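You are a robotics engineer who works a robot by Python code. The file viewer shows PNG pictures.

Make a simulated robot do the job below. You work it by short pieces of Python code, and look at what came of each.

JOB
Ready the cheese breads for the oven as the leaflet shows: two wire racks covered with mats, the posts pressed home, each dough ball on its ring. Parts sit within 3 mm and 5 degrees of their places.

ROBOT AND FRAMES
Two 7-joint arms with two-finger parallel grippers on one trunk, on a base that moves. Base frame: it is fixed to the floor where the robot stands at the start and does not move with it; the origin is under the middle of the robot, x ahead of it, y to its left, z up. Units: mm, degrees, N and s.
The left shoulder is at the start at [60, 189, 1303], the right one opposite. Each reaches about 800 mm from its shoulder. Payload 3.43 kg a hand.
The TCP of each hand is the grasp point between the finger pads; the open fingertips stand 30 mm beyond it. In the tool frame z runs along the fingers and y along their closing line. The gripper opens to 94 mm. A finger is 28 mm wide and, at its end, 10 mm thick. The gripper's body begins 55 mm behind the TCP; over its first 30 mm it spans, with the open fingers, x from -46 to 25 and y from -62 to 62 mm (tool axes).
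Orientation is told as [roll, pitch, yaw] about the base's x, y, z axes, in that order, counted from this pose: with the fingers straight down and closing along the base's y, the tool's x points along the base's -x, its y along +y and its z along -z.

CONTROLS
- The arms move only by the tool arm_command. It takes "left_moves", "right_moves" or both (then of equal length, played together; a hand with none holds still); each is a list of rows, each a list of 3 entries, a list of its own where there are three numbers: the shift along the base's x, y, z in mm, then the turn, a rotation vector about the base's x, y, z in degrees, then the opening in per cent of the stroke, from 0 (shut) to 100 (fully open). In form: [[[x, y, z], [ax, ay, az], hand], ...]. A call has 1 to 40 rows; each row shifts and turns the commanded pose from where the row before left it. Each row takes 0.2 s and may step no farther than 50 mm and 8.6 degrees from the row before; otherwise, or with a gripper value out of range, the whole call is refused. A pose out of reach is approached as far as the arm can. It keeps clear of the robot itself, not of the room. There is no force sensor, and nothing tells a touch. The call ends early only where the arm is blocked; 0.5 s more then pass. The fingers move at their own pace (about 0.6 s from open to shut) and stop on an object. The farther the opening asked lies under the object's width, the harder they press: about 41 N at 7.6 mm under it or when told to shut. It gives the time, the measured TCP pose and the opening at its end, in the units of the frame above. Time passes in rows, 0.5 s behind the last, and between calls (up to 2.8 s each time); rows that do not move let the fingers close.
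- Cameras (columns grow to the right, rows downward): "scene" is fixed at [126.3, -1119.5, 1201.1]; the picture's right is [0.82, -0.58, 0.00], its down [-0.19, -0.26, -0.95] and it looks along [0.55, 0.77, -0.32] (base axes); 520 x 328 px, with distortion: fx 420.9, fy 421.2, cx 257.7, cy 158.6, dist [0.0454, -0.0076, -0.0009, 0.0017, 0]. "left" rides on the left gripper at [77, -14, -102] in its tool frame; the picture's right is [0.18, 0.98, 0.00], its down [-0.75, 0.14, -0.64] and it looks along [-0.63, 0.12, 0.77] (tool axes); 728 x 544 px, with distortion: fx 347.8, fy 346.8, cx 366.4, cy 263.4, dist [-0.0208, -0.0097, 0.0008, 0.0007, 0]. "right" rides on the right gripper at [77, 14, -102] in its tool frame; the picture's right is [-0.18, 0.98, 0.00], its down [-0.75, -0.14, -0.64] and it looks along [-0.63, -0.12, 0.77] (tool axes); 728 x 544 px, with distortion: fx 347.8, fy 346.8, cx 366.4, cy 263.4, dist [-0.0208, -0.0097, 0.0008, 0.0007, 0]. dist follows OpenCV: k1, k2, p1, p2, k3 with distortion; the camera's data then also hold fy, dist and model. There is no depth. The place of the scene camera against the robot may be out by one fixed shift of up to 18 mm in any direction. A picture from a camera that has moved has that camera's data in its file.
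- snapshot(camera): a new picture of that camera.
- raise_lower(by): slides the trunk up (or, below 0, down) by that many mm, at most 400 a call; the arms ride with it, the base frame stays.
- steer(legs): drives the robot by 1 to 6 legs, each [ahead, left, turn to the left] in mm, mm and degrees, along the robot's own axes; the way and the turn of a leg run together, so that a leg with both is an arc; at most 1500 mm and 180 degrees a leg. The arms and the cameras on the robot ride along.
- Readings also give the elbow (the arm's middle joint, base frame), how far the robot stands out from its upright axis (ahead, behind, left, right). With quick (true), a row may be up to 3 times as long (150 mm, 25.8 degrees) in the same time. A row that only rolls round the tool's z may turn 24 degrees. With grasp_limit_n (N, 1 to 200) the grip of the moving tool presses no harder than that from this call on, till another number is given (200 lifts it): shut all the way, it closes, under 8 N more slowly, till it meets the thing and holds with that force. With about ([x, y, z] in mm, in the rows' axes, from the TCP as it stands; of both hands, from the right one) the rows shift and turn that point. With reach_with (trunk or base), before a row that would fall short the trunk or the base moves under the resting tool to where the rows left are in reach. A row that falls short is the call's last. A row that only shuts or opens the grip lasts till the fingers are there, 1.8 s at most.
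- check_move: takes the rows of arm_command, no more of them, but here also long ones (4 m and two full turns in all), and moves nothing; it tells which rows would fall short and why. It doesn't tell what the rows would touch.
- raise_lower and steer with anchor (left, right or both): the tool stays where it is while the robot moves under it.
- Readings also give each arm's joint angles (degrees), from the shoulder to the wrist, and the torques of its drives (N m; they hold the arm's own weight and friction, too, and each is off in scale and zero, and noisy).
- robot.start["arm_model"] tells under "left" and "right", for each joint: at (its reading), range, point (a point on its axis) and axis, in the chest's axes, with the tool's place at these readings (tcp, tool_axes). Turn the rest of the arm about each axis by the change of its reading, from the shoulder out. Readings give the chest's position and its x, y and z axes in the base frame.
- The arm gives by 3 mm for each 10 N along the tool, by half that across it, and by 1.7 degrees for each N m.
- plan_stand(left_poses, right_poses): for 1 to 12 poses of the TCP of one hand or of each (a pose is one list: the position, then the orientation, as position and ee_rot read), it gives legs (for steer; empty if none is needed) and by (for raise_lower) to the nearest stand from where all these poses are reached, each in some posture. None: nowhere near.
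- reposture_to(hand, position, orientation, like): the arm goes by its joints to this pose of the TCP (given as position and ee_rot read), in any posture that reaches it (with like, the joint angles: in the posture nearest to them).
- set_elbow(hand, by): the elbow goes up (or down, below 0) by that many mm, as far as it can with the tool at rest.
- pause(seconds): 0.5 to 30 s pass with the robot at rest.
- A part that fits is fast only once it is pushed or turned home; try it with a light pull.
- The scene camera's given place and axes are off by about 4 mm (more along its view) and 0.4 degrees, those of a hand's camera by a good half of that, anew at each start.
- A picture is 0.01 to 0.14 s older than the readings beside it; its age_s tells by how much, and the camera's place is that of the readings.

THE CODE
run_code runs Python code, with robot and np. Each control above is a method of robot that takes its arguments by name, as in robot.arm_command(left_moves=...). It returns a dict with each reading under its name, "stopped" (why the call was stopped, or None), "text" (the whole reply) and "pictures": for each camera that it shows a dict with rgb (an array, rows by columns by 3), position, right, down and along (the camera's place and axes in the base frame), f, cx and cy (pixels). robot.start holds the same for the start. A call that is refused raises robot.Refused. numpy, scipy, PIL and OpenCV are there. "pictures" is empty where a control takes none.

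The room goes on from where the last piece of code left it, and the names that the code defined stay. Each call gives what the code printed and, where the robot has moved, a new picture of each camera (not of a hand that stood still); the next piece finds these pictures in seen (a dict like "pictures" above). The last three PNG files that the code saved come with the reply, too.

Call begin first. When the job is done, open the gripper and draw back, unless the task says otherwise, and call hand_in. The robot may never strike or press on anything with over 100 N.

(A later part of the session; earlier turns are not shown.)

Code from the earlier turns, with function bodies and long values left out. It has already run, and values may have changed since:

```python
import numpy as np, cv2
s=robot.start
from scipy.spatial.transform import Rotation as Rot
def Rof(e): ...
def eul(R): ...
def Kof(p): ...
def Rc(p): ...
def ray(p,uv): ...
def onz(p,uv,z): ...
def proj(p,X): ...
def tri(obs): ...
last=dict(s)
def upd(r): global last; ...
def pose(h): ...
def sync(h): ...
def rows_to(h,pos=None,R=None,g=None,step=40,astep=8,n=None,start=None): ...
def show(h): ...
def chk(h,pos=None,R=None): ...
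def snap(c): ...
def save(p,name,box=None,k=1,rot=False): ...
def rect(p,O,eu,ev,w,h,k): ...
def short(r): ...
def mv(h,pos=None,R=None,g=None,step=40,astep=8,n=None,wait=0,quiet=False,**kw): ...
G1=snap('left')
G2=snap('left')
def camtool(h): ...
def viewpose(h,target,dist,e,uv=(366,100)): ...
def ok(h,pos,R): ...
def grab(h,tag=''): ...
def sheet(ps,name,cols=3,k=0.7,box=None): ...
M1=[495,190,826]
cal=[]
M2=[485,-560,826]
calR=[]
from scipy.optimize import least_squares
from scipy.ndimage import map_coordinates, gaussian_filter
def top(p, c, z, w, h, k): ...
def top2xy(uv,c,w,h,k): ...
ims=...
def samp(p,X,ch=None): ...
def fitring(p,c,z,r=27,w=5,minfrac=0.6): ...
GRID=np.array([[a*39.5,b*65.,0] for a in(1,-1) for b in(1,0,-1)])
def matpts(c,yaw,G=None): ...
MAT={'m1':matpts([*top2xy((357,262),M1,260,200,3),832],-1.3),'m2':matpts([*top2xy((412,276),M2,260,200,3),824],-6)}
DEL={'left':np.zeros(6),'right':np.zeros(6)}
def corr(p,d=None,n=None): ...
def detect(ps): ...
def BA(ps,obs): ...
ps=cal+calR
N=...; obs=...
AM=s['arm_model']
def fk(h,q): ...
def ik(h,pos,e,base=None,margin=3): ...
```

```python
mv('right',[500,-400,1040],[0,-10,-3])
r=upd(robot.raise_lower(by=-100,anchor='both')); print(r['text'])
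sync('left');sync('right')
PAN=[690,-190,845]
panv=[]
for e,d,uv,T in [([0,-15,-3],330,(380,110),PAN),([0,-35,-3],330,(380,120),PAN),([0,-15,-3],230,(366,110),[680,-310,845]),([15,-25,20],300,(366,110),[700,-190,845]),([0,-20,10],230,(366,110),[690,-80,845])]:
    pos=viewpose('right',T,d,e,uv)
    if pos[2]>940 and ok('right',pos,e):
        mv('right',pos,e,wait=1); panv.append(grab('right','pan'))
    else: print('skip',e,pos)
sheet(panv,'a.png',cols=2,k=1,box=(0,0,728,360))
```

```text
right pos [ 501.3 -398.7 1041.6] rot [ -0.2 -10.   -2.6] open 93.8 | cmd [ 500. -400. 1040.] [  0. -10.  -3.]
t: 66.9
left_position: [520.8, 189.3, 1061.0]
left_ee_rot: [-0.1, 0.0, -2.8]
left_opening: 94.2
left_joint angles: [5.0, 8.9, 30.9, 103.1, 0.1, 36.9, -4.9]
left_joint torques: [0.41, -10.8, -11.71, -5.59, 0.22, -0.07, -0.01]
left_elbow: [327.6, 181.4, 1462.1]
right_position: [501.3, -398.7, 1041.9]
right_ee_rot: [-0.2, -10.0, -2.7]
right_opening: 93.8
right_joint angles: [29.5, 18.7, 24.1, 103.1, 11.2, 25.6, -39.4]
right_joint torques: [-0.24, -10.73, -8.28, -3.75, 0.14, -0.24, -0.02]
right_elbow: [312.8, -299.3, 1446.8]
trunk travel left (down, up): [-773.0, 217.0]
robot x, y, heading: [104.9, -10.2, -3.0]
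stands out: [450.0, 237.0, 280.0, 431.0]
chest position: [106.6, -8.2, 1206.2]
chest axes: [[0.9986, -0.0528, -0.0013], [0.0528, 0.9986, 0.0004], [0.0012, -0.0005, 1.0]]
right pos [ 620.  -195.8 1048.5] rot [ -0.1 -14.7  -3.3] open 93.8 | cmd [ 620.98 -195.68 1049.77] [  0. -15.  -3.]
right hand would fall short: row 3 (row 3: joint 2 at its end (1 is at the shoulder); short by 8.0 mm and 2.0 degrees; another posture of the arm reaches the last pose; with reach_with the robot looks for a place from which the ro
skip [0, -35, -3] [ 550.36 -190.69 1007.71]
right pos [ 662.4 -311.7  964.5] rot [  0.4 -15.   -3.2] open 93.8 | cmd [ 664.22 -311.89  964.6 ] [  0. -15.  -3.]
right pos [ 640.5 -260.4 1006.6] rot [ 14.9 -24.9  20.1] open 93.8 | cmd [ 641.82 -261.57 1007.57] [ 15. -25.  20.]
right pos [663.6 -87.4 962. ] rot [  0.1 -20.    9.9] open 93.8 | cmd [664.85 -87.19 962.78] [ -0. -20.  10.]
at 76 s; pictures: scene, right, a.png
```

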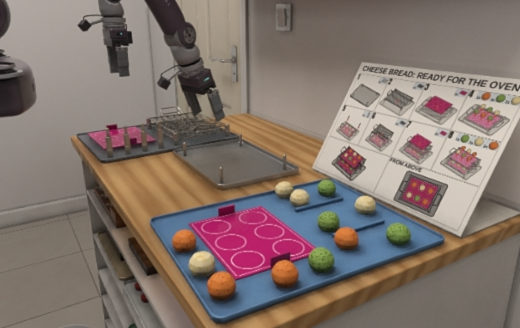

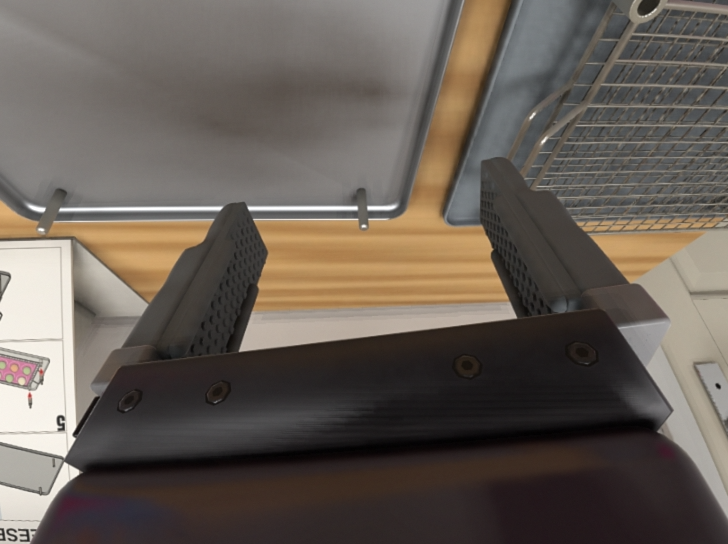

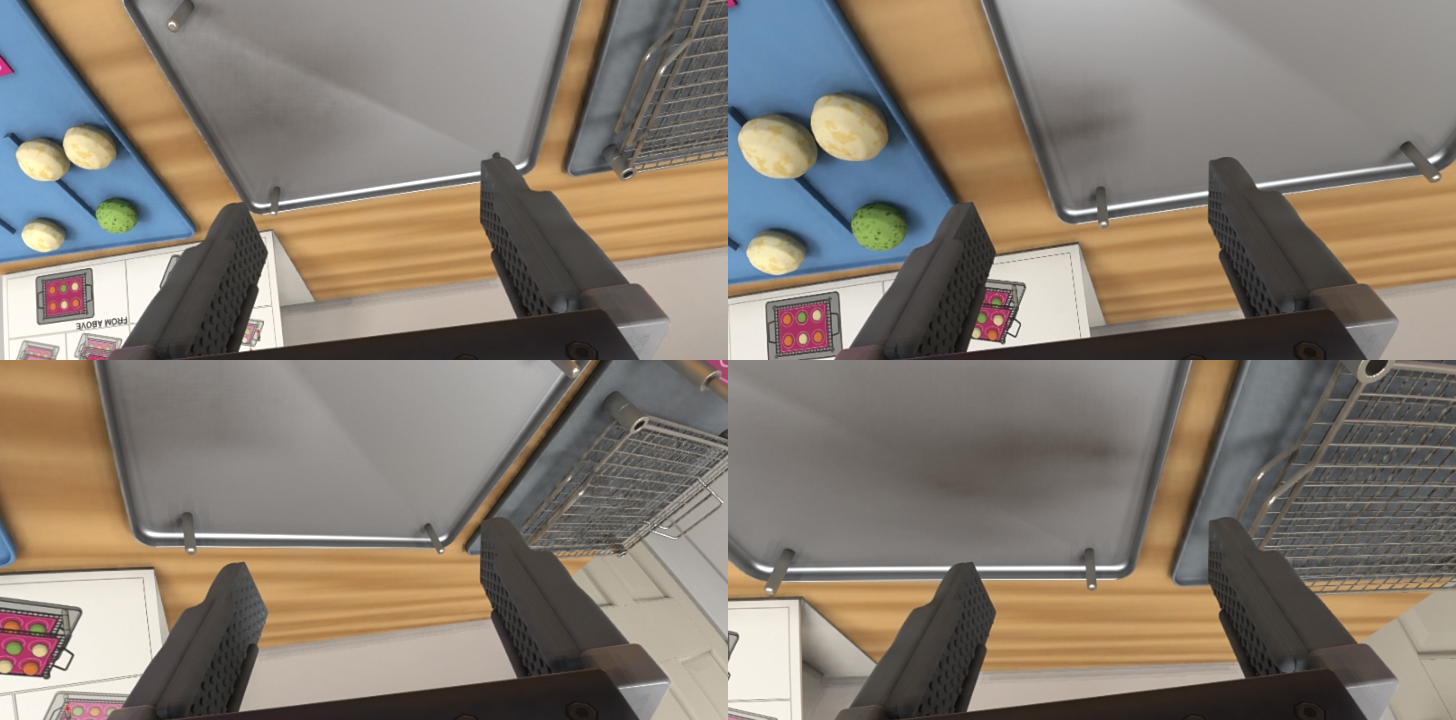

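```python
PEG={'NR':np.array([591,-310,860.]),'NL':np.array([606,-73,860.]),'FR':np.array([775,-322,860.]),'FL':np.array([790,-85,860.])}
def views(h,lst,tag,zmin=935):
    out=[]
    for e,d,uv,T in lst:
        pos=viewpose(h,T,d,e,uv)
        if pos[2]>zmin and ok(h,pos,e):
            mv(h,pos,e,wait=1,quiet=True); out.append(grab(h,tag))
        else: print('skip',e,pos)
    return out
panv+=views('right',[([0,-10,-3],220,(366,90),PEG['NL']),([0,-10,50],220,(366,110),PEG['NL']),([0,0,-3],300,(380,70),(PEG['NL']+PEG['NR'])/2),([0,-10,-3],200,(366,90),PEG['NR']),([0,-10,50],210,(366,110),PEG['NR']),([0,-10,-60],210,(366,110),PEG['NR']),([0,-15,-50],210,(366,110),PEG['FR']),([0,-15,0],200,(366,90),PEG['FR'])],'pan')
def crops(ps,X,name,half=22,k=6,cols=8,marks=None,ret=False):
    ims=[];info=[]
    for i,p in enumerate(ps):
        q=corr(p) if 'h' in p else p
        c=(np.array(X)-q['position'])@Rc(q).T
        if c[2]<20 or np.hypot(c[0],c[1])/c[2]>1.4: continue
        uv=proj(q,X); u,v=np.round(uv).astype(int)
        H,W=p['rgb'].shape[:2]
        if not(3<u<W-3 and 3<v<(330 if 'h' in p else H)): continue
        im=cv2.copyMakeBorder(p['rgb'],half,half,half,half,cv2.BORDER_CONSTANT)[v:v+2*half,u:u+2*half]
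        im=cv2.resize(im,None,fx=k,fy=k,interpolation=cv2.INTER_CUBIC)
        for m in (marks if marks is not None else [np.array([X])]):
            w=(proj(q,np.array(m).reshape(-1,3))-[u-half,v-half]+.5)*k-.5
            for a in w: cv2.circle(im,(int(round(a[0])),int(round(a[1]))),1,(255,0,0),-1)
        cv2.putText(im,f'{i}:{u-half},{v-half}',(2,14),0,0.5,(255,255,0),1)
        ims.append(im)
    if ret: return ims
    sheet(ims,name,cols=min(cols,len(ims)),k=1)
rowsI=[]
for n in PEG:
    ims=crops(panv,PEG[n],None,half=22,k=5,ret=True)[:7]
    rowsI+=ims+[np.zeros_like(ims[0])]*(7-len(ims))
sheet(rowsI,'a.png',cols=7,k=1)
```

```text
at 92 s; pictures: scene, right, a.png
```

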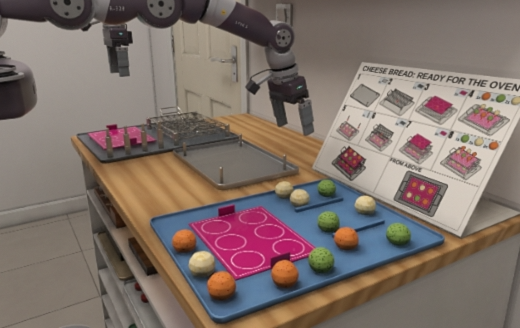

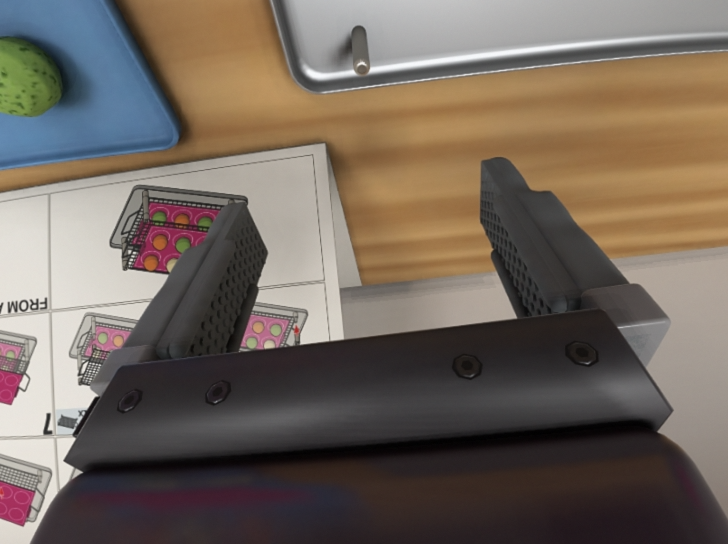

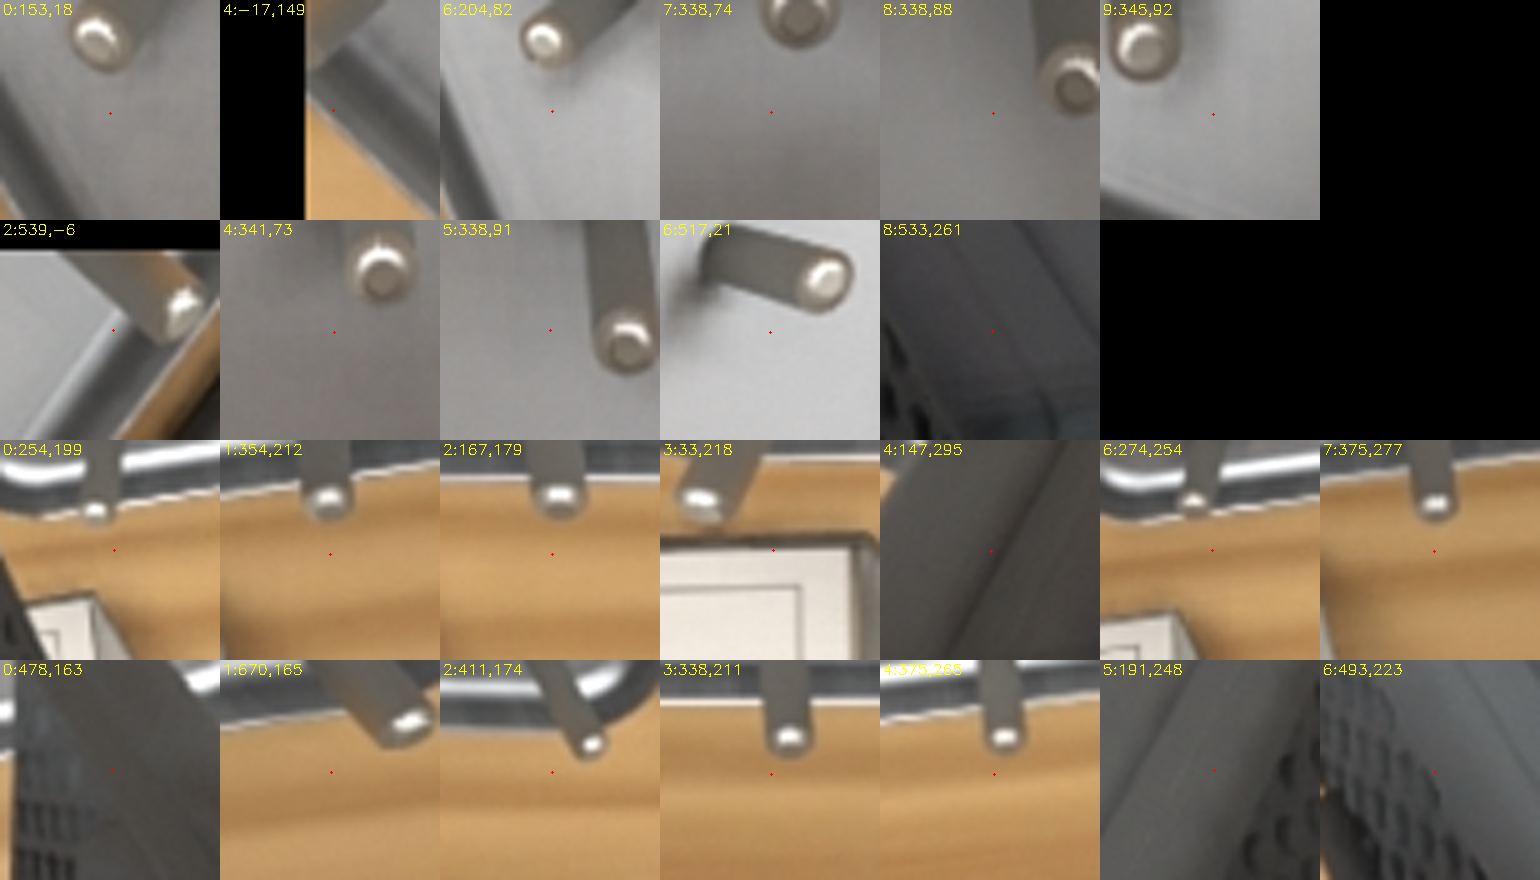

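```python
def cp(o,c,k=5): return np.array(o)+(np.array(c)+.5)/k-.5
O={'NR':[(7,(338,74),(138,16)),(8,(338,88),(196,90)),(9,(345,92),(43,50)),(0,(153,18),(97,44)),(6,(204,82),(103,44))],
'NL':[(4,(341,73),(162,60)),(5,(338,91),(187,128)),(6,(517,21),(166,60)),(2,(539,-6),(183,91))],
'FR':[(1,(354,212),(109,64)),(2,(167,179),(120,62)),(3,(33,218),(38,64)),(7,(375,277),(116,68))],
'FL':[(1,(670,165),(191,65)),(2,(411,174),(152,87)),(3,(338,211),(130,82)),(4,(375,265),(125,81))]}
for n in O:
    X,e=tri([(corr(panv[i]),cp(o,c)) for i,o,c in O[n]]); PEG[n]=X; print(n,X,e)
for a,b in(('NR','NL'),('FR','FL'),('NR','FR'),('NL','FL')):
    d=PEG[b]-PEG[a]; print(a,b,np.linalg.norm(d),np.degrees(np.arctan2(d[1],d[0])))
def circ(c,r,n=16): 
    t=np.linspace(0,2*np.pi,n,endpoint=False); return np.array(c)+np.c_[r*np.cos(t),r*np.sin(t),0*t]
rowsI=[]
for n,idx in dict(NR=[0,7,8,9],NL=[4,5,6,2],FR=[1,3,10,11],FL=[1,2,3,4]).items():
    X=PEG[n]; rowsI+=crops([panv[i] for i in idx],X-[0,0,15],None,half=32,k=6,ret=True,marks=[X,circ(X-[0,0,2],4),circ([X[0],X[1],823],4)])
sheet(rowsI,'a.png',cols=4,k=1)
```

```text
NR [ 582.03 -305.28  862.21] [array([-0.3,  0.6]), array([ 1.5, -1.2]), array([1. , 1.3]), array([-0.8, -1. ]), array([1. , 0.7])]
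NL [600.78 -66.39 862.91] [array([0.3, 0.3]), array([-0.3, -1. ]), array([0.4, 0.4]), array([ 0.3, -0.3])]
FR [ 758.46 -319.1   863.59] [array([-0.3, -0.8]), array([-0.1, -0.7]), array([0.4, 0.4]), array([0.1, 1. ])]
FL [778.58 -81.43 862.51] [array([-1. , -0.7]), array([ 0.3, -0.7]), array([0.6, 0.2]), array([-0.2,  1.2])]
NR NL 239.62724551242164 85.51256286825446
FR FL 238.52256661822665 85.16278968679696
NR FR 176.97853249390144 -4.4786514485376125
NL FL 178.43303247117063 -4.835328870221617
at 92 s; pictures: a.png
```

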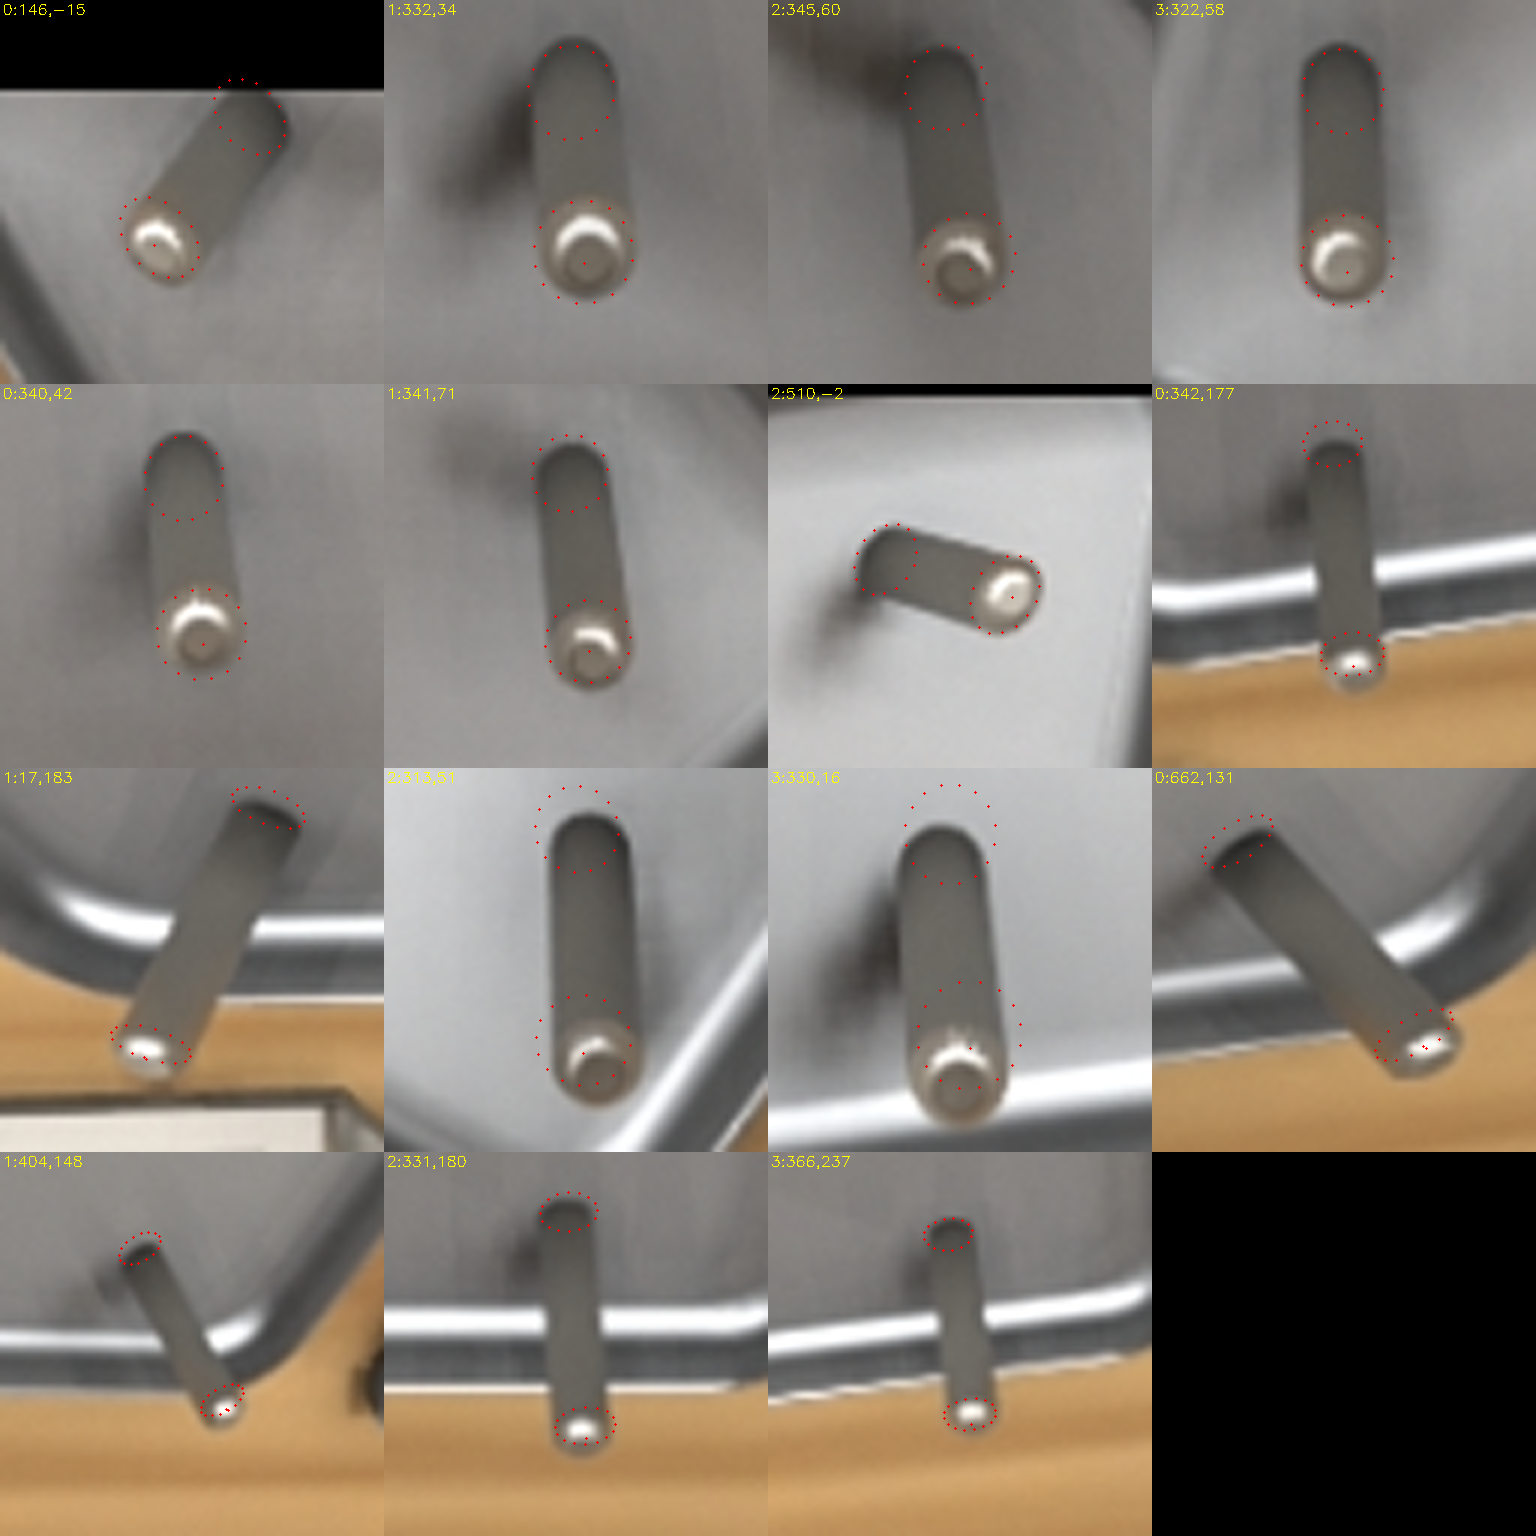

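```python
OB={n:[(panv[i],cp(o,c)) for i,o,c in O[n]] for n in O}
OB['FR']+=[(panv[10],cp((313,61),(214,305),6)),(panv[11],cp((330,16),(190,321),6))]
X,e=tri([(corr(p),uv) for p,uv in OB['FR']]); print(X,e); PEG['FR']=X
mv('right',[560,-380,1020],[0,-10,-3])
g1=dict(G1,h='left');g2=dict(G2,h='left')
SL={}
SL['NL']=tri([(corr(g1),(499.5,145)),(corr(g2),(549,63))])[0]
SL['NR']=tri([(corr(g1),(246,103.5)),(corr(g2),(202,2))])[0]
SL['FR']=onz(corr(g1),(254,258),SL['NL'][2]);SL['FL']=onz(corr(g1),(443.5,280),SL['NL'][2])
print(SL)
lv=views('left',[([0,-15,-20],210,(366,100),PEG['FL']),([0,-20,-70],220,(366,110),PEG['FL']),([0,-10,-3],220,(366,100),PEG['NL']),
 ([0,-10,-3],200,(366,90),SL['NR']),([0,-10,-60],200,(366,100),SL['NR']),([0,-18,-3],200,(366,80),SL['FR']),([0,-18,-60],200,(366,100),SL['FR']),
 ([0,-22,0],200,(366,80),SL['FL']),([0,-20,50],200,(366,100),SL['FL']),([0,-10,50],200,(366,100),SL['NL']),([0,-10,0],200,(366,90),SL['NL'])],'rack',zmin=950)
sheet(lv,'a.png',cols=3,k=0.72,box=(0,0,728,340))
```

```text
[ 760.88 -320.62  862.71] [array([-1.7,  0.8]), array([-1.9,  0.7]), array([1.4, 1.5]), array([-1.3,  2.1]), array([ 0.4, -9.6]), array([-0.3, -1.8])]
right pos [ 559.  -379.5 1019.3] rot [  0.2 -10.4  -3. ] open 93.8 | cmd [ 560. -380. 1020.] [  0. -10.  -3.]
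{'NL': array([633.25, 284.6 , 862.38]), 'NR': array([628.53,  42.53, 858.44]), 'FR': array([808.81,  39.51, 862.38]), 'FL': array([814.73, 280.44, 862.38])}
left hand would fall short: row 10 (row 10: joint 6 at its end (1 is at the shoulder); short by 18.0 mm and 1.0 degrees; no clear posture reaches the last pose from here; it does with the base 100.0 mm ahead and 0.0 to the left; i
skip [0, -15, -20] [777.6  -76.03 966.37]
left hand would fall short: row 10 (row 10: joint 6 at its end (1 is at the shoulder); short by 24.0 mm and 4.0 degrees; no clear posture reaches the last pose from here; it does with the base 100.0 mm ahead and 0.0 to the left; i
skip [0, -20, -70] [774.33 -59.93 970.97]
left hand would fall short: row 5, 6, 7, 8 (row 5: joint 6 at its end (1 is at the shoulder); short by 2.0 mm and 4.0 degrees; no clear posture reaches the last pose from here; it does with the base 100.0 mm ahead and 0.0 to the l
skip [0, -18, -60] [811.88  44.56 957.52]
at 109 s; pictures: scene, right, left, a.png
```

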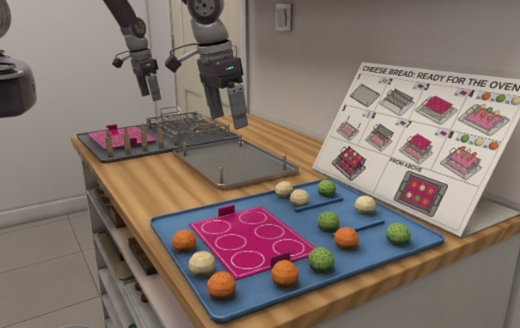

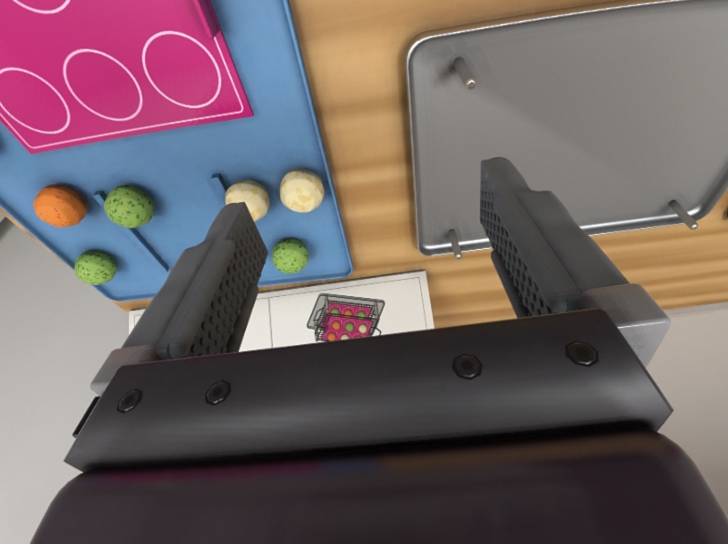

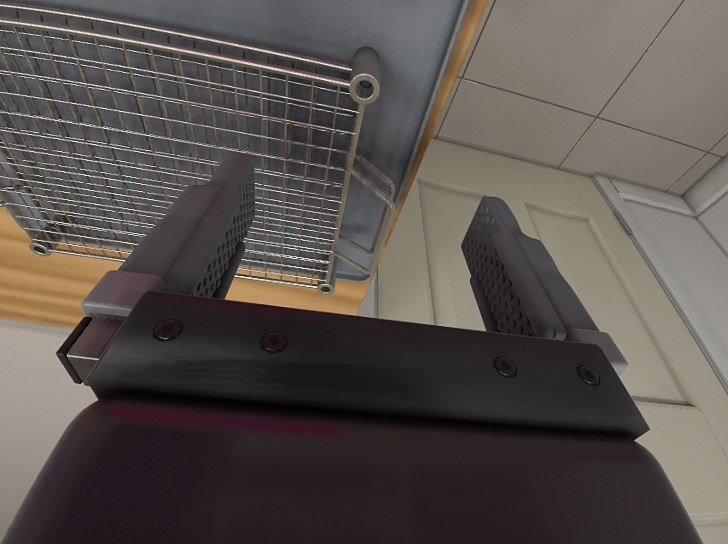

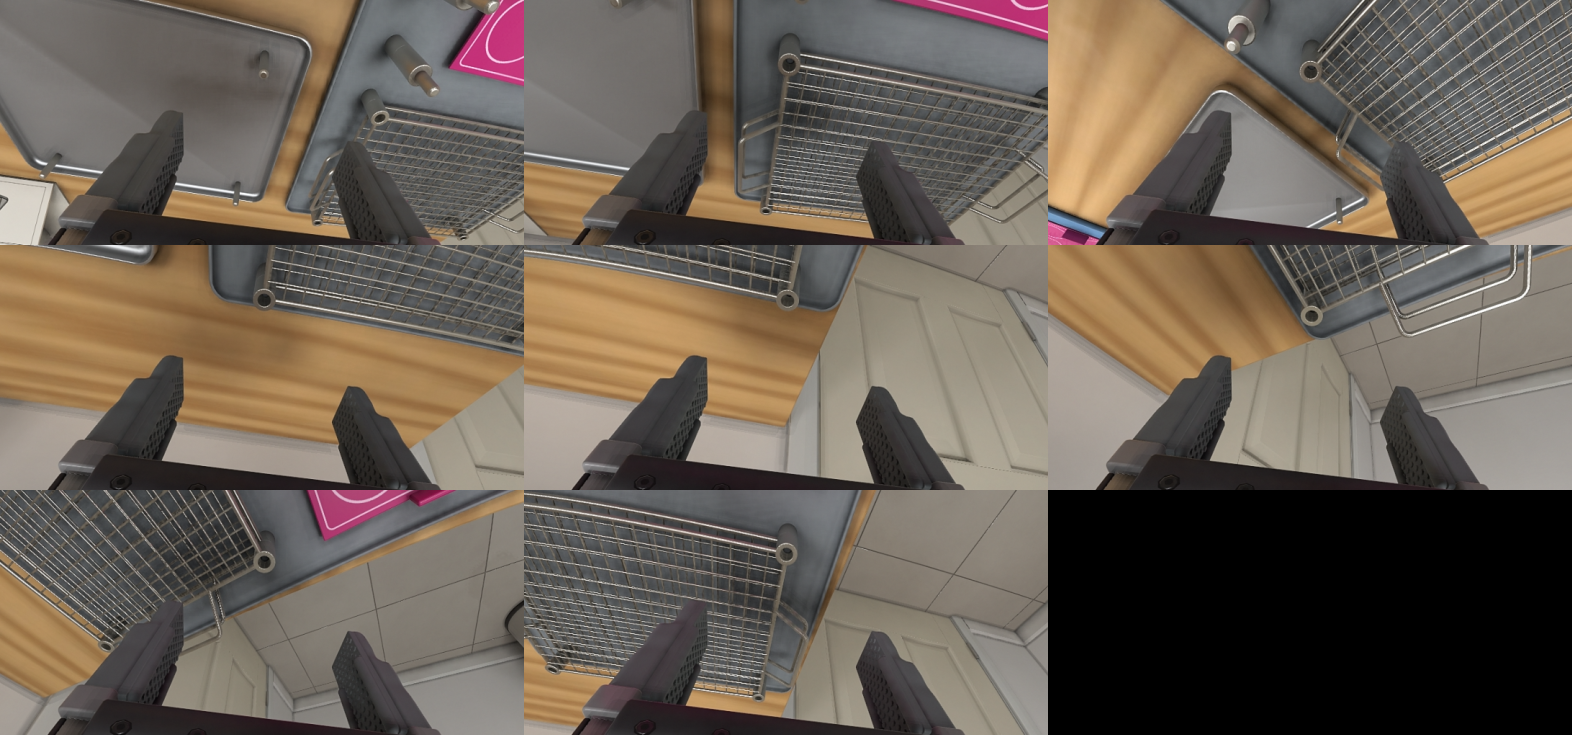

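```python
OB['FR'][4]=(panv[10],cp((313,51),(214,305),6))
X,e=tri([(corr(p),uv) for p,uv in OB['FR']]); print(X,e); PEG['FR']=X
for g in (g1,g2): g['tcp']=(np.array(g['position']),None)
rowsI=[]
for n,idx in dict(NR=[0,1,2],NL=[6,7],FR=[1,3,7],FL=[4,5,6,7]).items():
    X=SL[n]; rowsI+=crops([lv[i] for i in idx],X,None,half=24,k=8,ret=True,marks=[X,circ(X,4.8),circ(X,8)])
sheet(rowsI,'a.png',cols=4,k=1)
```

```text
[ 760.41 -319.92  862.47] [array([-0.9, -0.1]), array([-1.,  0.]), array([2. , 0.8]), array([-0.6,  1.4]), array([ 0.2, -1.4]), array([ 1. , -3.4])]
at 109 s; pictures: a.png
```

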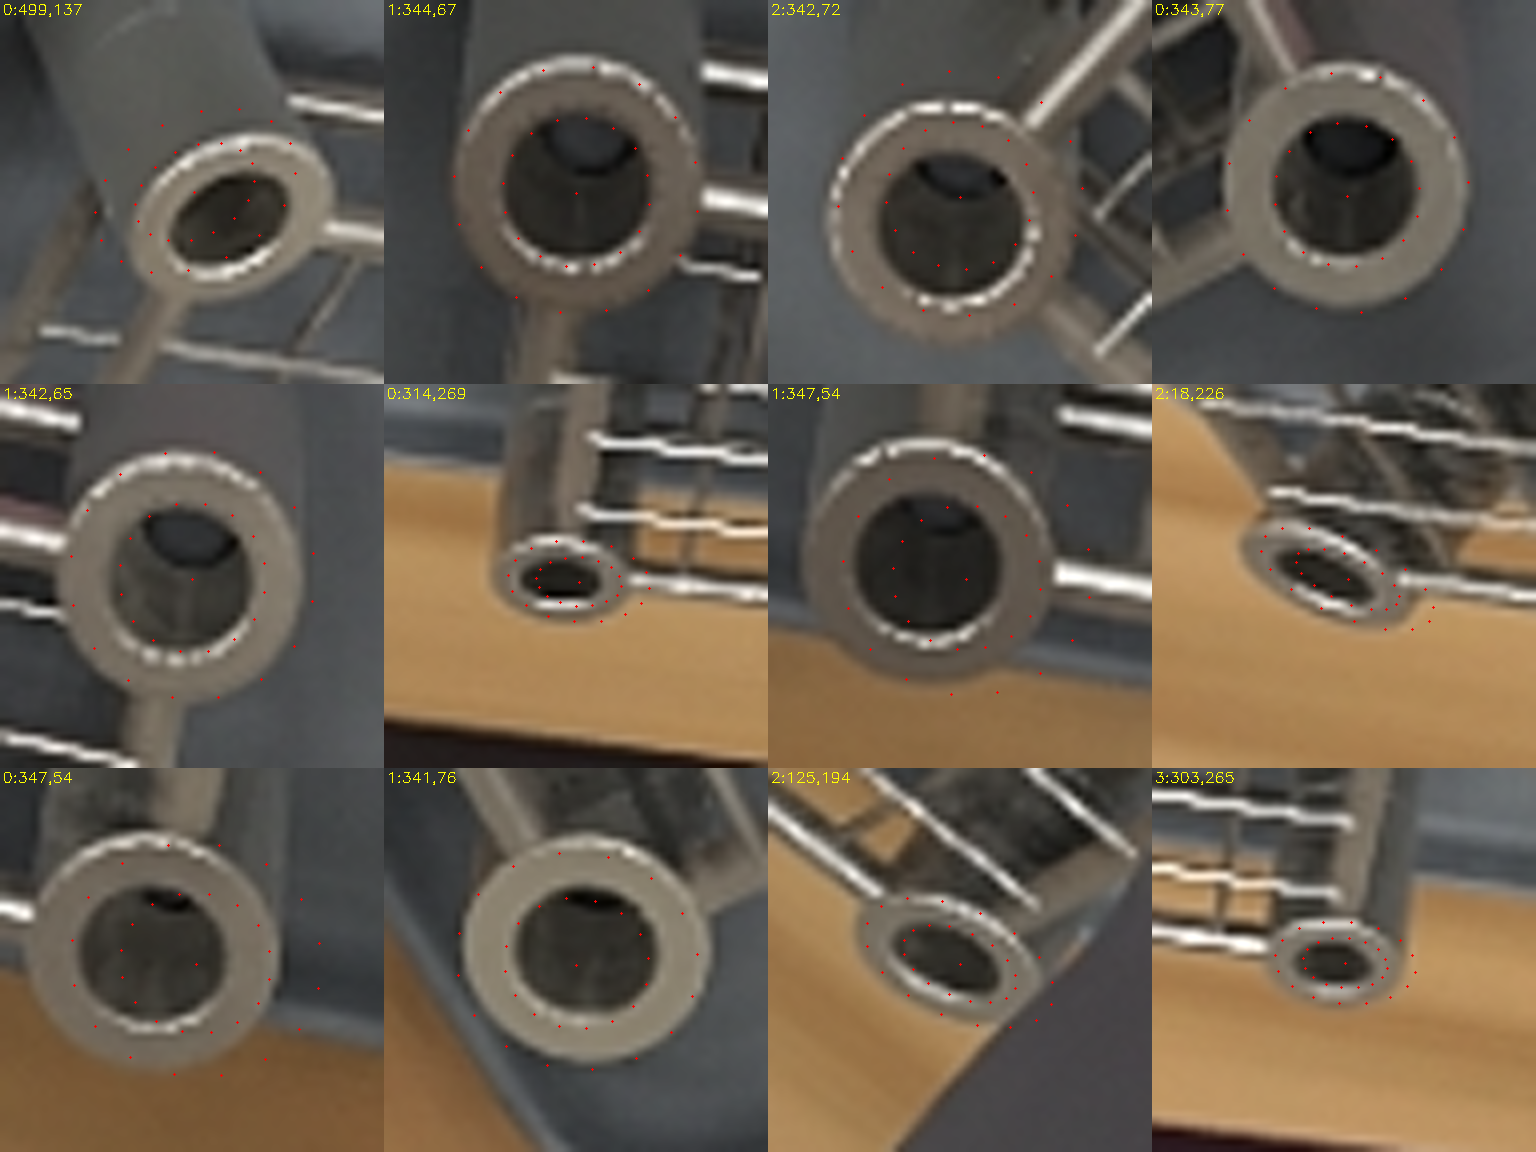

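```python
OS={'NR':[(0,(499,137),(231,217)),(1,(344,67),(193,187)),(2,(342,72),(182,222))],
'NL':[(6,(343,77),(194,184)),(7,(342,65),(180,194))],
'FR':[(1,(314,269),(176,195)),(3,(347,54),(160,178)),(7,(18,226),(176,187))],
'FL':[(4,(347,54),(153,184)),(5,(341,76),(202,179)),(6,(125,194),(180,190)),(7,(303,265),(181,194))]}
OSB={n:[(lv[i],cp(o,c,8)) for i,o,c in OS[n]] for n in OS}
for n in OS:
    X,e=tri([(corr(p),uv) for p,uv in OSB[n]]); SL[n]=X; print(n,X,e)
def rectinfo(D):
    for a,b in(('NR','NL'),('FR','FL'),('NR','FR'),('NL','FL')):
        d=D[b]-D[a]; print(a,b,round(np.linalg.norm(d),2),round(np.degrees(np.arctan2(d[1],d[0])),2))
rectinfo(SL)
SH={}
def cropsheet(items,name,half=24,k=8,cols=4):
    # items: (picture, centre3d, marks)
    ims=[];meta=[]
    for p,X,marks in items:
        q=corr(p) if 'h' in p else p
        u,v=np.round(proj(q,X)).astype(int)
        pad=half+400
        im=cv2.copyMakeBorder(p['rgb'],pad,pad,pad,pad,cv2.BORDER_CONSTANT)[v+400:v+400+2*half,u+400:u+400+2*half]
        if im.shape[:2]!=(2*half,2*half): im=np.zeros((2*half,2*half,3),np.uint8)
        im=cv2.resize(im,None,fx=k,fy=k,interpolation=cv2.INTER_CUBIC)
        for m in marks or []:
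            for a in (proj(q,np.array(m).reshape(-1,3))-[u-half,v-half]+.5)*k-.5: cv2.circle(im,(int(round(a[0])),int(round(a[1]))),1,(255,0,0),-1)
        cv2.putText(im,str(len(ims)),(2,14),0,0.5,(255,255,0),1)
        ims.append(im); meta.append((p,(u-half,v-half)))
    cols=min(cols,len(ims)); SH[name]=(meta,2*half*k,cols,k); sheet(ims,name,cols=cols,k=1)
def pick(name,X,Y):
    meta,S,cols,k=SH[name]; p,o=meta[int(Y//S)*cols+int(X//S)]
    return p,cp(o,(X%S,Y%S),k)
def trip(obs): return tri([(corr(p) if 'h' in p else p,uv) for p,uv in obs])
X=PEG['FR'];Y=PEG['FL']
cropsheet([(p,X,[X,circ(X-[0,0,2],3.8)]) for p in (panv[10],panv[11],lv[0],panv[1])]+[(p,Y,[Y,circ(Y-[0,0,2],3.8)]) for p in (lv[0],lv[2],panv[3],panv[4])],'a.png',half=16,k=12)
save(lv[5],'b.png',box=(330,0,728,180),k=4)
save(lv[1],'c.png',box=(260,30,728,330),k=3.3)
```

```text
NR [626.74  42.85 864.18] [array([-0.5, -0.4]), array([0.7, 2.2]), array([-1.4, -0.9])]
NL [632.88 283.7  863.09] [array([-0.2,  0.3]), array([-0.1, -0.4])]
FR [808.5   37.21 862.05] [array([-0.1, -0.4]), array([0.5, 0.5]), array([-0.3,  0.1])]
FL [812.93 278.51 864.08] [array([ 2. , -0.4]), array([-0.3, -0.2]), array([-0.4, -0.2]), array([-0.6,  0.3])]
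NR NL 240.94 88.54
FR FL 241.35 88.95
NR FR 181.86 -1.78
NL FL 180.13 -1.65
at 109 s; pictures: a.png, b.png, c.png
```

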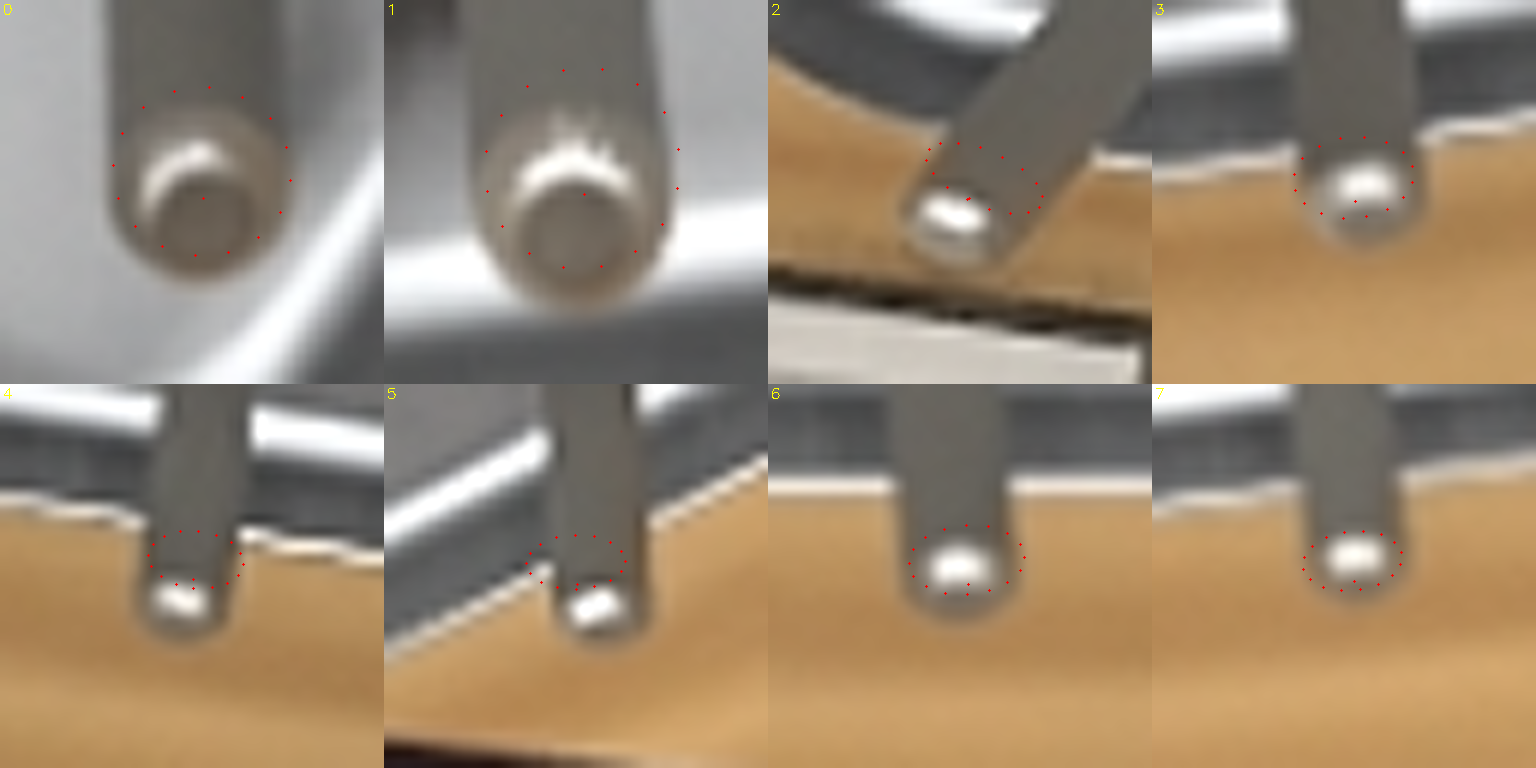

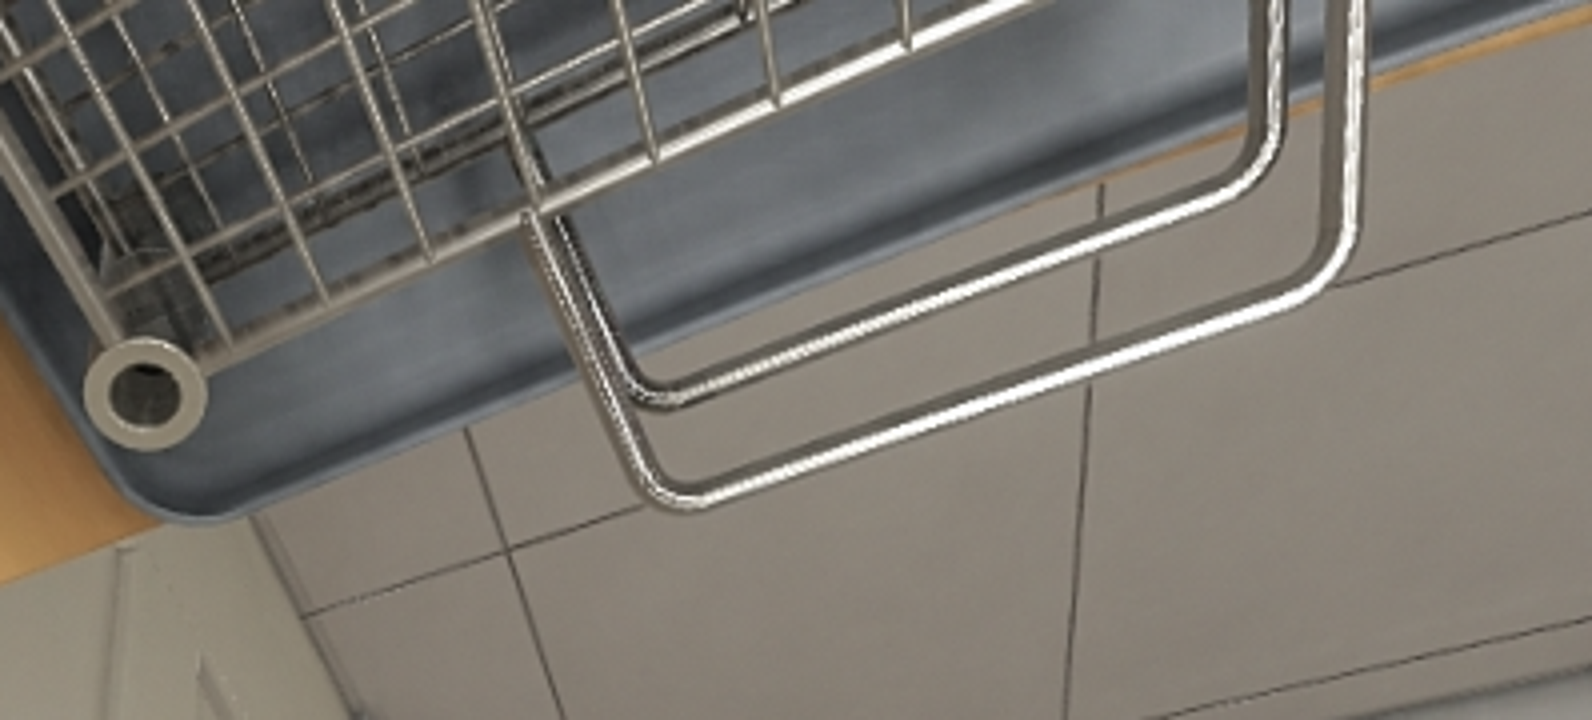

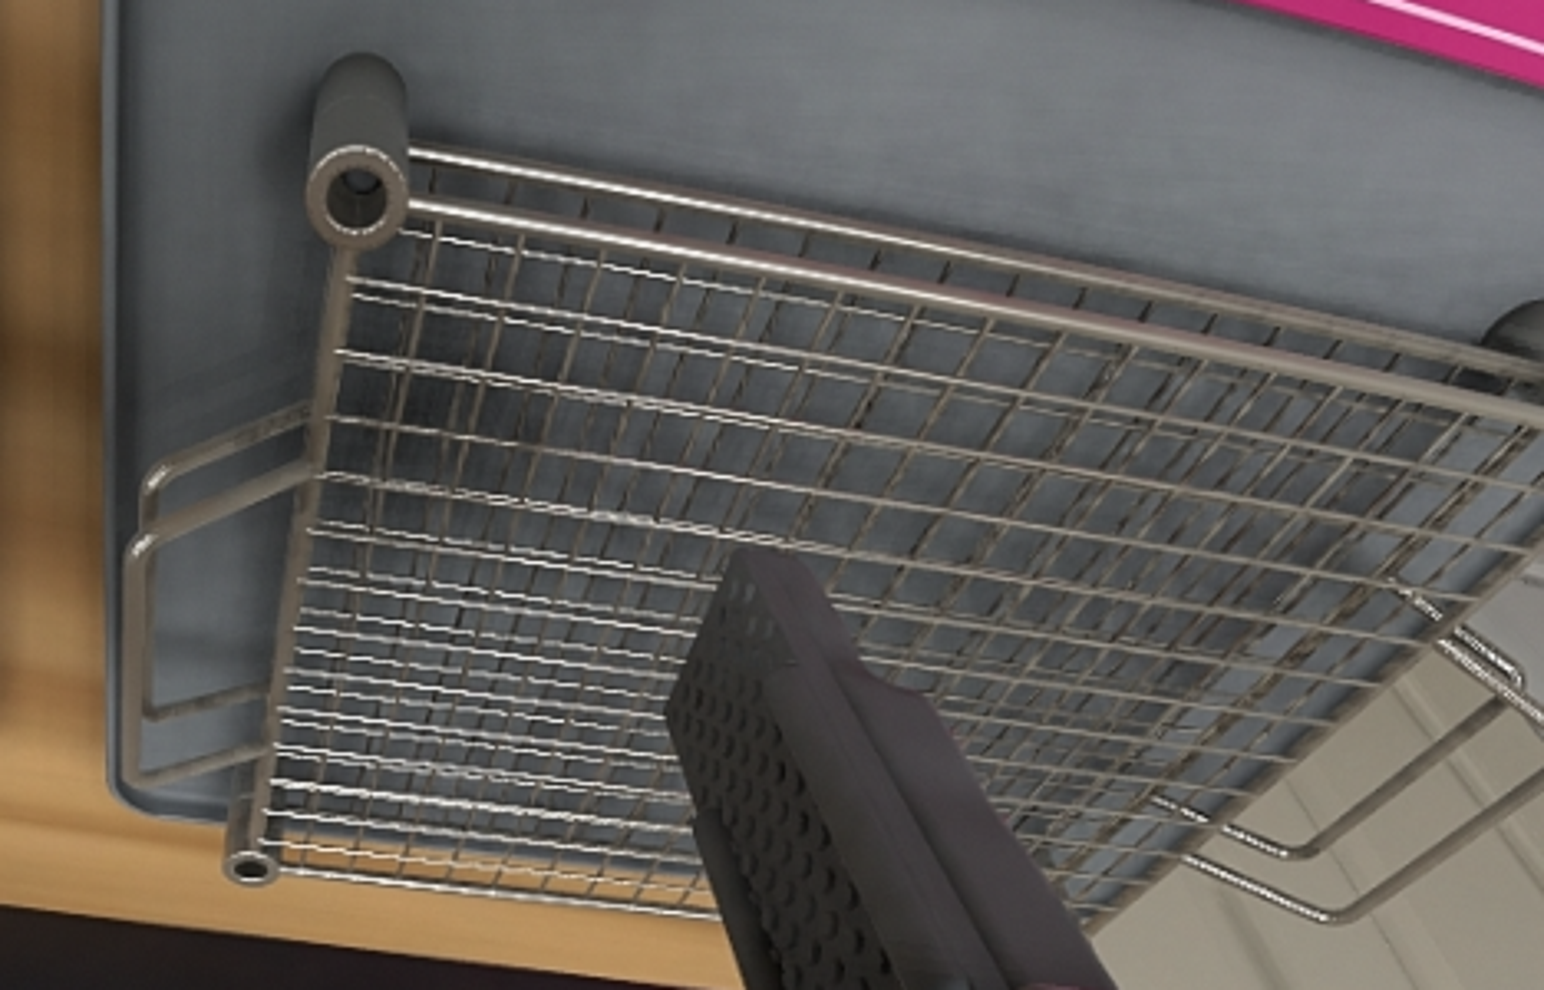

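```python
OB['FR']=[pick('a.png',202,217),pick('a.png',577,235),pick('a.png',948,237),pick('a.png',1366,213)]
OB['FL']=[pick('a.png',181,618),pick('a.png',602,625),pick('a.png',960,592),pick('a.png',1357,579)]
CORN={'FL':(1,1),'FR':(1,-1),'NL':(-1,1),'NR':(-1,-1)}
def Rz(a): return Rot.from_euler('z',a,degrees=True).as_matrix()
def corner(n,a=90,b=120): return np.array([CORN[n][0]*a,CORN[n][1]*b,0.])
GRID=np.array([[a*39.,b*64.,0] for a in(1,-1) for b in(1,0,-1)])
ALL=[]  # (picture, object, local, uv, sigma)
for i,j,uv,r_ in obs: ALL.append((ps[i],ps[i]['tag'],GRID[j],uv,0.12))
for n in OB:
    for p,uv in OB[n]: ALL.append((p,'pan',corner(n),uv,0.45))
for n in OSB:
    for p,uv in OSB[n]: ALL.append((p,'rackA',corner(n),uv,0.3))
OBJ={'m1':[508,201,835,-1.4],'m2':[491,-564,826,-6],'pan':[680,-193,863,-4.7],'rackA':[720,160,863,-1.5]}
def place(o,loc): return np.array(o[:3])+np.array(loc)@Rz(o[3]).T
def BA2(A,freecam=True,scale=False,verbose=True):
    names=sorted(set(a[1] for a in A)); pics=list({id(a[0]):a[0] for a in A}.values())
    grp=[[a for a in A if a[0] is p] for p in pics]; no=len(names)
    x0=np.r_[DEL['left'],DEL['right'],0,0,np.concatenate([OBJ[n] for n in names]),np.zeros(6*len(pics))]
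    def res(x):
        D={'left':x[:6],'right':x[6:12]}; Ob={n:x[14+4*k:18+4*k] for k,n in enumerate(names)}; N=x[14+4*no:].reshape(-1,6); out=[]
        Rs={n:Rz(Ob[n][3]) for n in names}
        for p,g,n_ in zip(pics,grp,N):
            q=corr(p,D[p['h']],n_)
            X=np.array([Ob[a[1]][:3]+Rs[a[1]]@(a[2]*([1+x[12]/90,1+x[13]/120,1] if not a[1].startswith('m') else 1)) for a in g])
            out.append(((proj(q,X)-np.array([a[3] for a in g]))/np.array([a[4] for a in g])[:,None]).ravel())
        pr=x[:12]/([3,3,3,.4,.4,.4]*2) if freecam else (x[:12]-x0[:12])*1000
        return np.r_[np.concatenate(out),(N/[.4,.4,.4,.07,.07,.07]).ravel(),pr,x[12:14]*(0.1 if scale else 1000)]
    f=least_squares(res,x0,loss='soft_l1',f_scale=2,x_scale='jac')
    sd=np.sqrt(np.diag(np.linalg.inv(f.jac.T@f.jac))); x=f.x
    if verbose:
        if freecam: print('camL',x[:6],sd[:6]);print('camR',x[6:12],sd[6:12])
        if scale: print('dims',90+x[12],120+x[13],sd[12:14])
        for k,n in enumerate(names): print(n,x[14+4*k:18+4*k],'+-',sd[14+4*k:18+4*k])
        print('res',f.fun[:2*len(A)].std().round(2),'max',abs(f.fun[:2*len(A)]).max().round(1),'pose noise',x[14+4*no:].reshape(-1,6).std(0))
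    for k,n in enumerate(names): OBJ[n]=x[14+4*k:18+4*k].copy()
    if freecam: DEL['left']=x[:6].copy();DEL['right']=x[6:12].copy()
    return f
f=BA2(ALL,scale=True)
f=BA2(ALL)
```

```text
camL [-0.64  0.67  0.43 -0.   -0.16 -0.17] [0.28 0.48 0.43 0.05 0.05 0.05]
camR [ 0.85 -1.52  3.99 -0.07 -0.08 -0.16] [0.33 0.55 0.57 0.06 0.08 0.07]
dims 90.04186400862821 119.87233751322925 [0.12 0.12]
m1 [507.82 201.11 835.28  -1.42] +- [0.21 0.21 0.57 0.06]
m2 [ 490.77 -564.37  827.96   -6.11] +- [0.22 0.21 0.73 0.09]
pan [ 681.21 -193.32  864.05   -4.69] +- [0.25 0.22 0.62 0.07]
rackA [719.68 160.61 864.03  -1.51] +- [0.3  0.25 0.63 0.06]
res 0.41 max 1.5 pose noise [0.38 0.42 0.29 0.03 0.03 0.02]
camL [-0.58  0.69  0.52 -0.01 -0.15 -0.18] [0.28 0.48 0.42 0.05 0.05 0.05]
camR [ 0.8  -1.42  3.91 -0.07 -0.08 -0.16] [0.33 0.55 0.57 0.06 0.08 0.07]
m1 [507.85 201.13 835.21  -1.43] +- [0.21 0.21 0.57 0.06]
m2 [ 490.77 -564.38  828.07   -6.11] +- [0.21 0.21 0.73 0.09]
pan [ 681.22 -193.32  864.04   -4.68] +- [0.24 0.22 0.59 0.07]
rackA [719.73 160.65 863.97  -1.52] +- [0.26 0.24 0.58 0.06]
res 0.42 max 2.0 pose noise [0.39 0.4  0.29 0.03 0.03 0.02]
at 109 s; pictures: none, as the robot has not moved
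```

```python
RA=OBJ['rackA']
def toloc(o,X): return (np.array(X)-o[:3])@Rz(o[3])
def barfit(obsl,o):
    # line along local x; solve y,z
    A=[];b=[]
    for p,uv in obsl:
        q=corr(p); d=ray(q,uv)[0]@Rz(o[3]); c=toloc(o,q['position'])
        n=np.array([d[2],-d[1]]);n/=np.linalg.norm(n);A.append(n);b.append(n@c[1:])
    A=np.array(A);b=np.array(b);x=np.linalg.lstsq(A,b,rcond=None)[0];return x,A@x-b
B=lambda x,y:(330+(x+.5)/4-.5,(y+.5)/4-.5)
C=lambda x,y:(260+(x+.5)/3.3-.5,30+(y+.5)/3.3-.5)
print('left top',barfit([(lv[5],B(800,464)),(lv[5],B(1200,328)),(lv[1],C(1440,852)),(lv[1],C(1530,785))],RA))
print('left low',barfit([(lv[5],B(800,356)),(lv[5],B(1150,222)),(lv[1],C(1360,806)),(lv[1],C(1450,738))],RA))
print('right top',barfit([(lv[1],C(133,600)),(lv[1],C(132,740)),(panv[3],(532,155)),(panv[3],(537,145))],RA))
print('left frame',barfit([(lv[5],B(700,145)),(lv[5],B(400,268)),(lv[1],C(1300,750)),(lv[1],C(1500,585))],RA))
def handle(sg,a=150,b=16,w=40,z0=-3):
    t=np.linspace(0,1,12)[:,None]
    P=[np.array([-w,sg*120,z0]),np.array([-w,sg*a,b]),np.array([w,sg*a,b]),np.array([w,sg*120,z0])]
    return np.vstack([P[i]+(P[i+1]-P[i])*t for i in range(3)])
for pp,uvs in ((lv[5],[B(612,385),B(1342,100)]),):
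    print(toloc(RA,onz(corr(pp),uvs,872)))
```

```text
left top (array([152.15,  18.8 ]), array([-0.07,  0.07,  0.24, -0.25]))
left low (array([154.09,  -3.37]), array([ 0.23, -0.23, -0.21,  0.2 ]))
right top (array([-150.67,   20.51]), array([-0.11,  0.11,  0.12, -0.12]))
left frame (array([121.43,  -2.23]), array([ 0.62, -0.61, -0.68,  0.66]))
[[ 35.66 140.     8.03]
 [-37.88 139.07   8.03]]
at 109 s; pictures: none, as the robot has not moved
```

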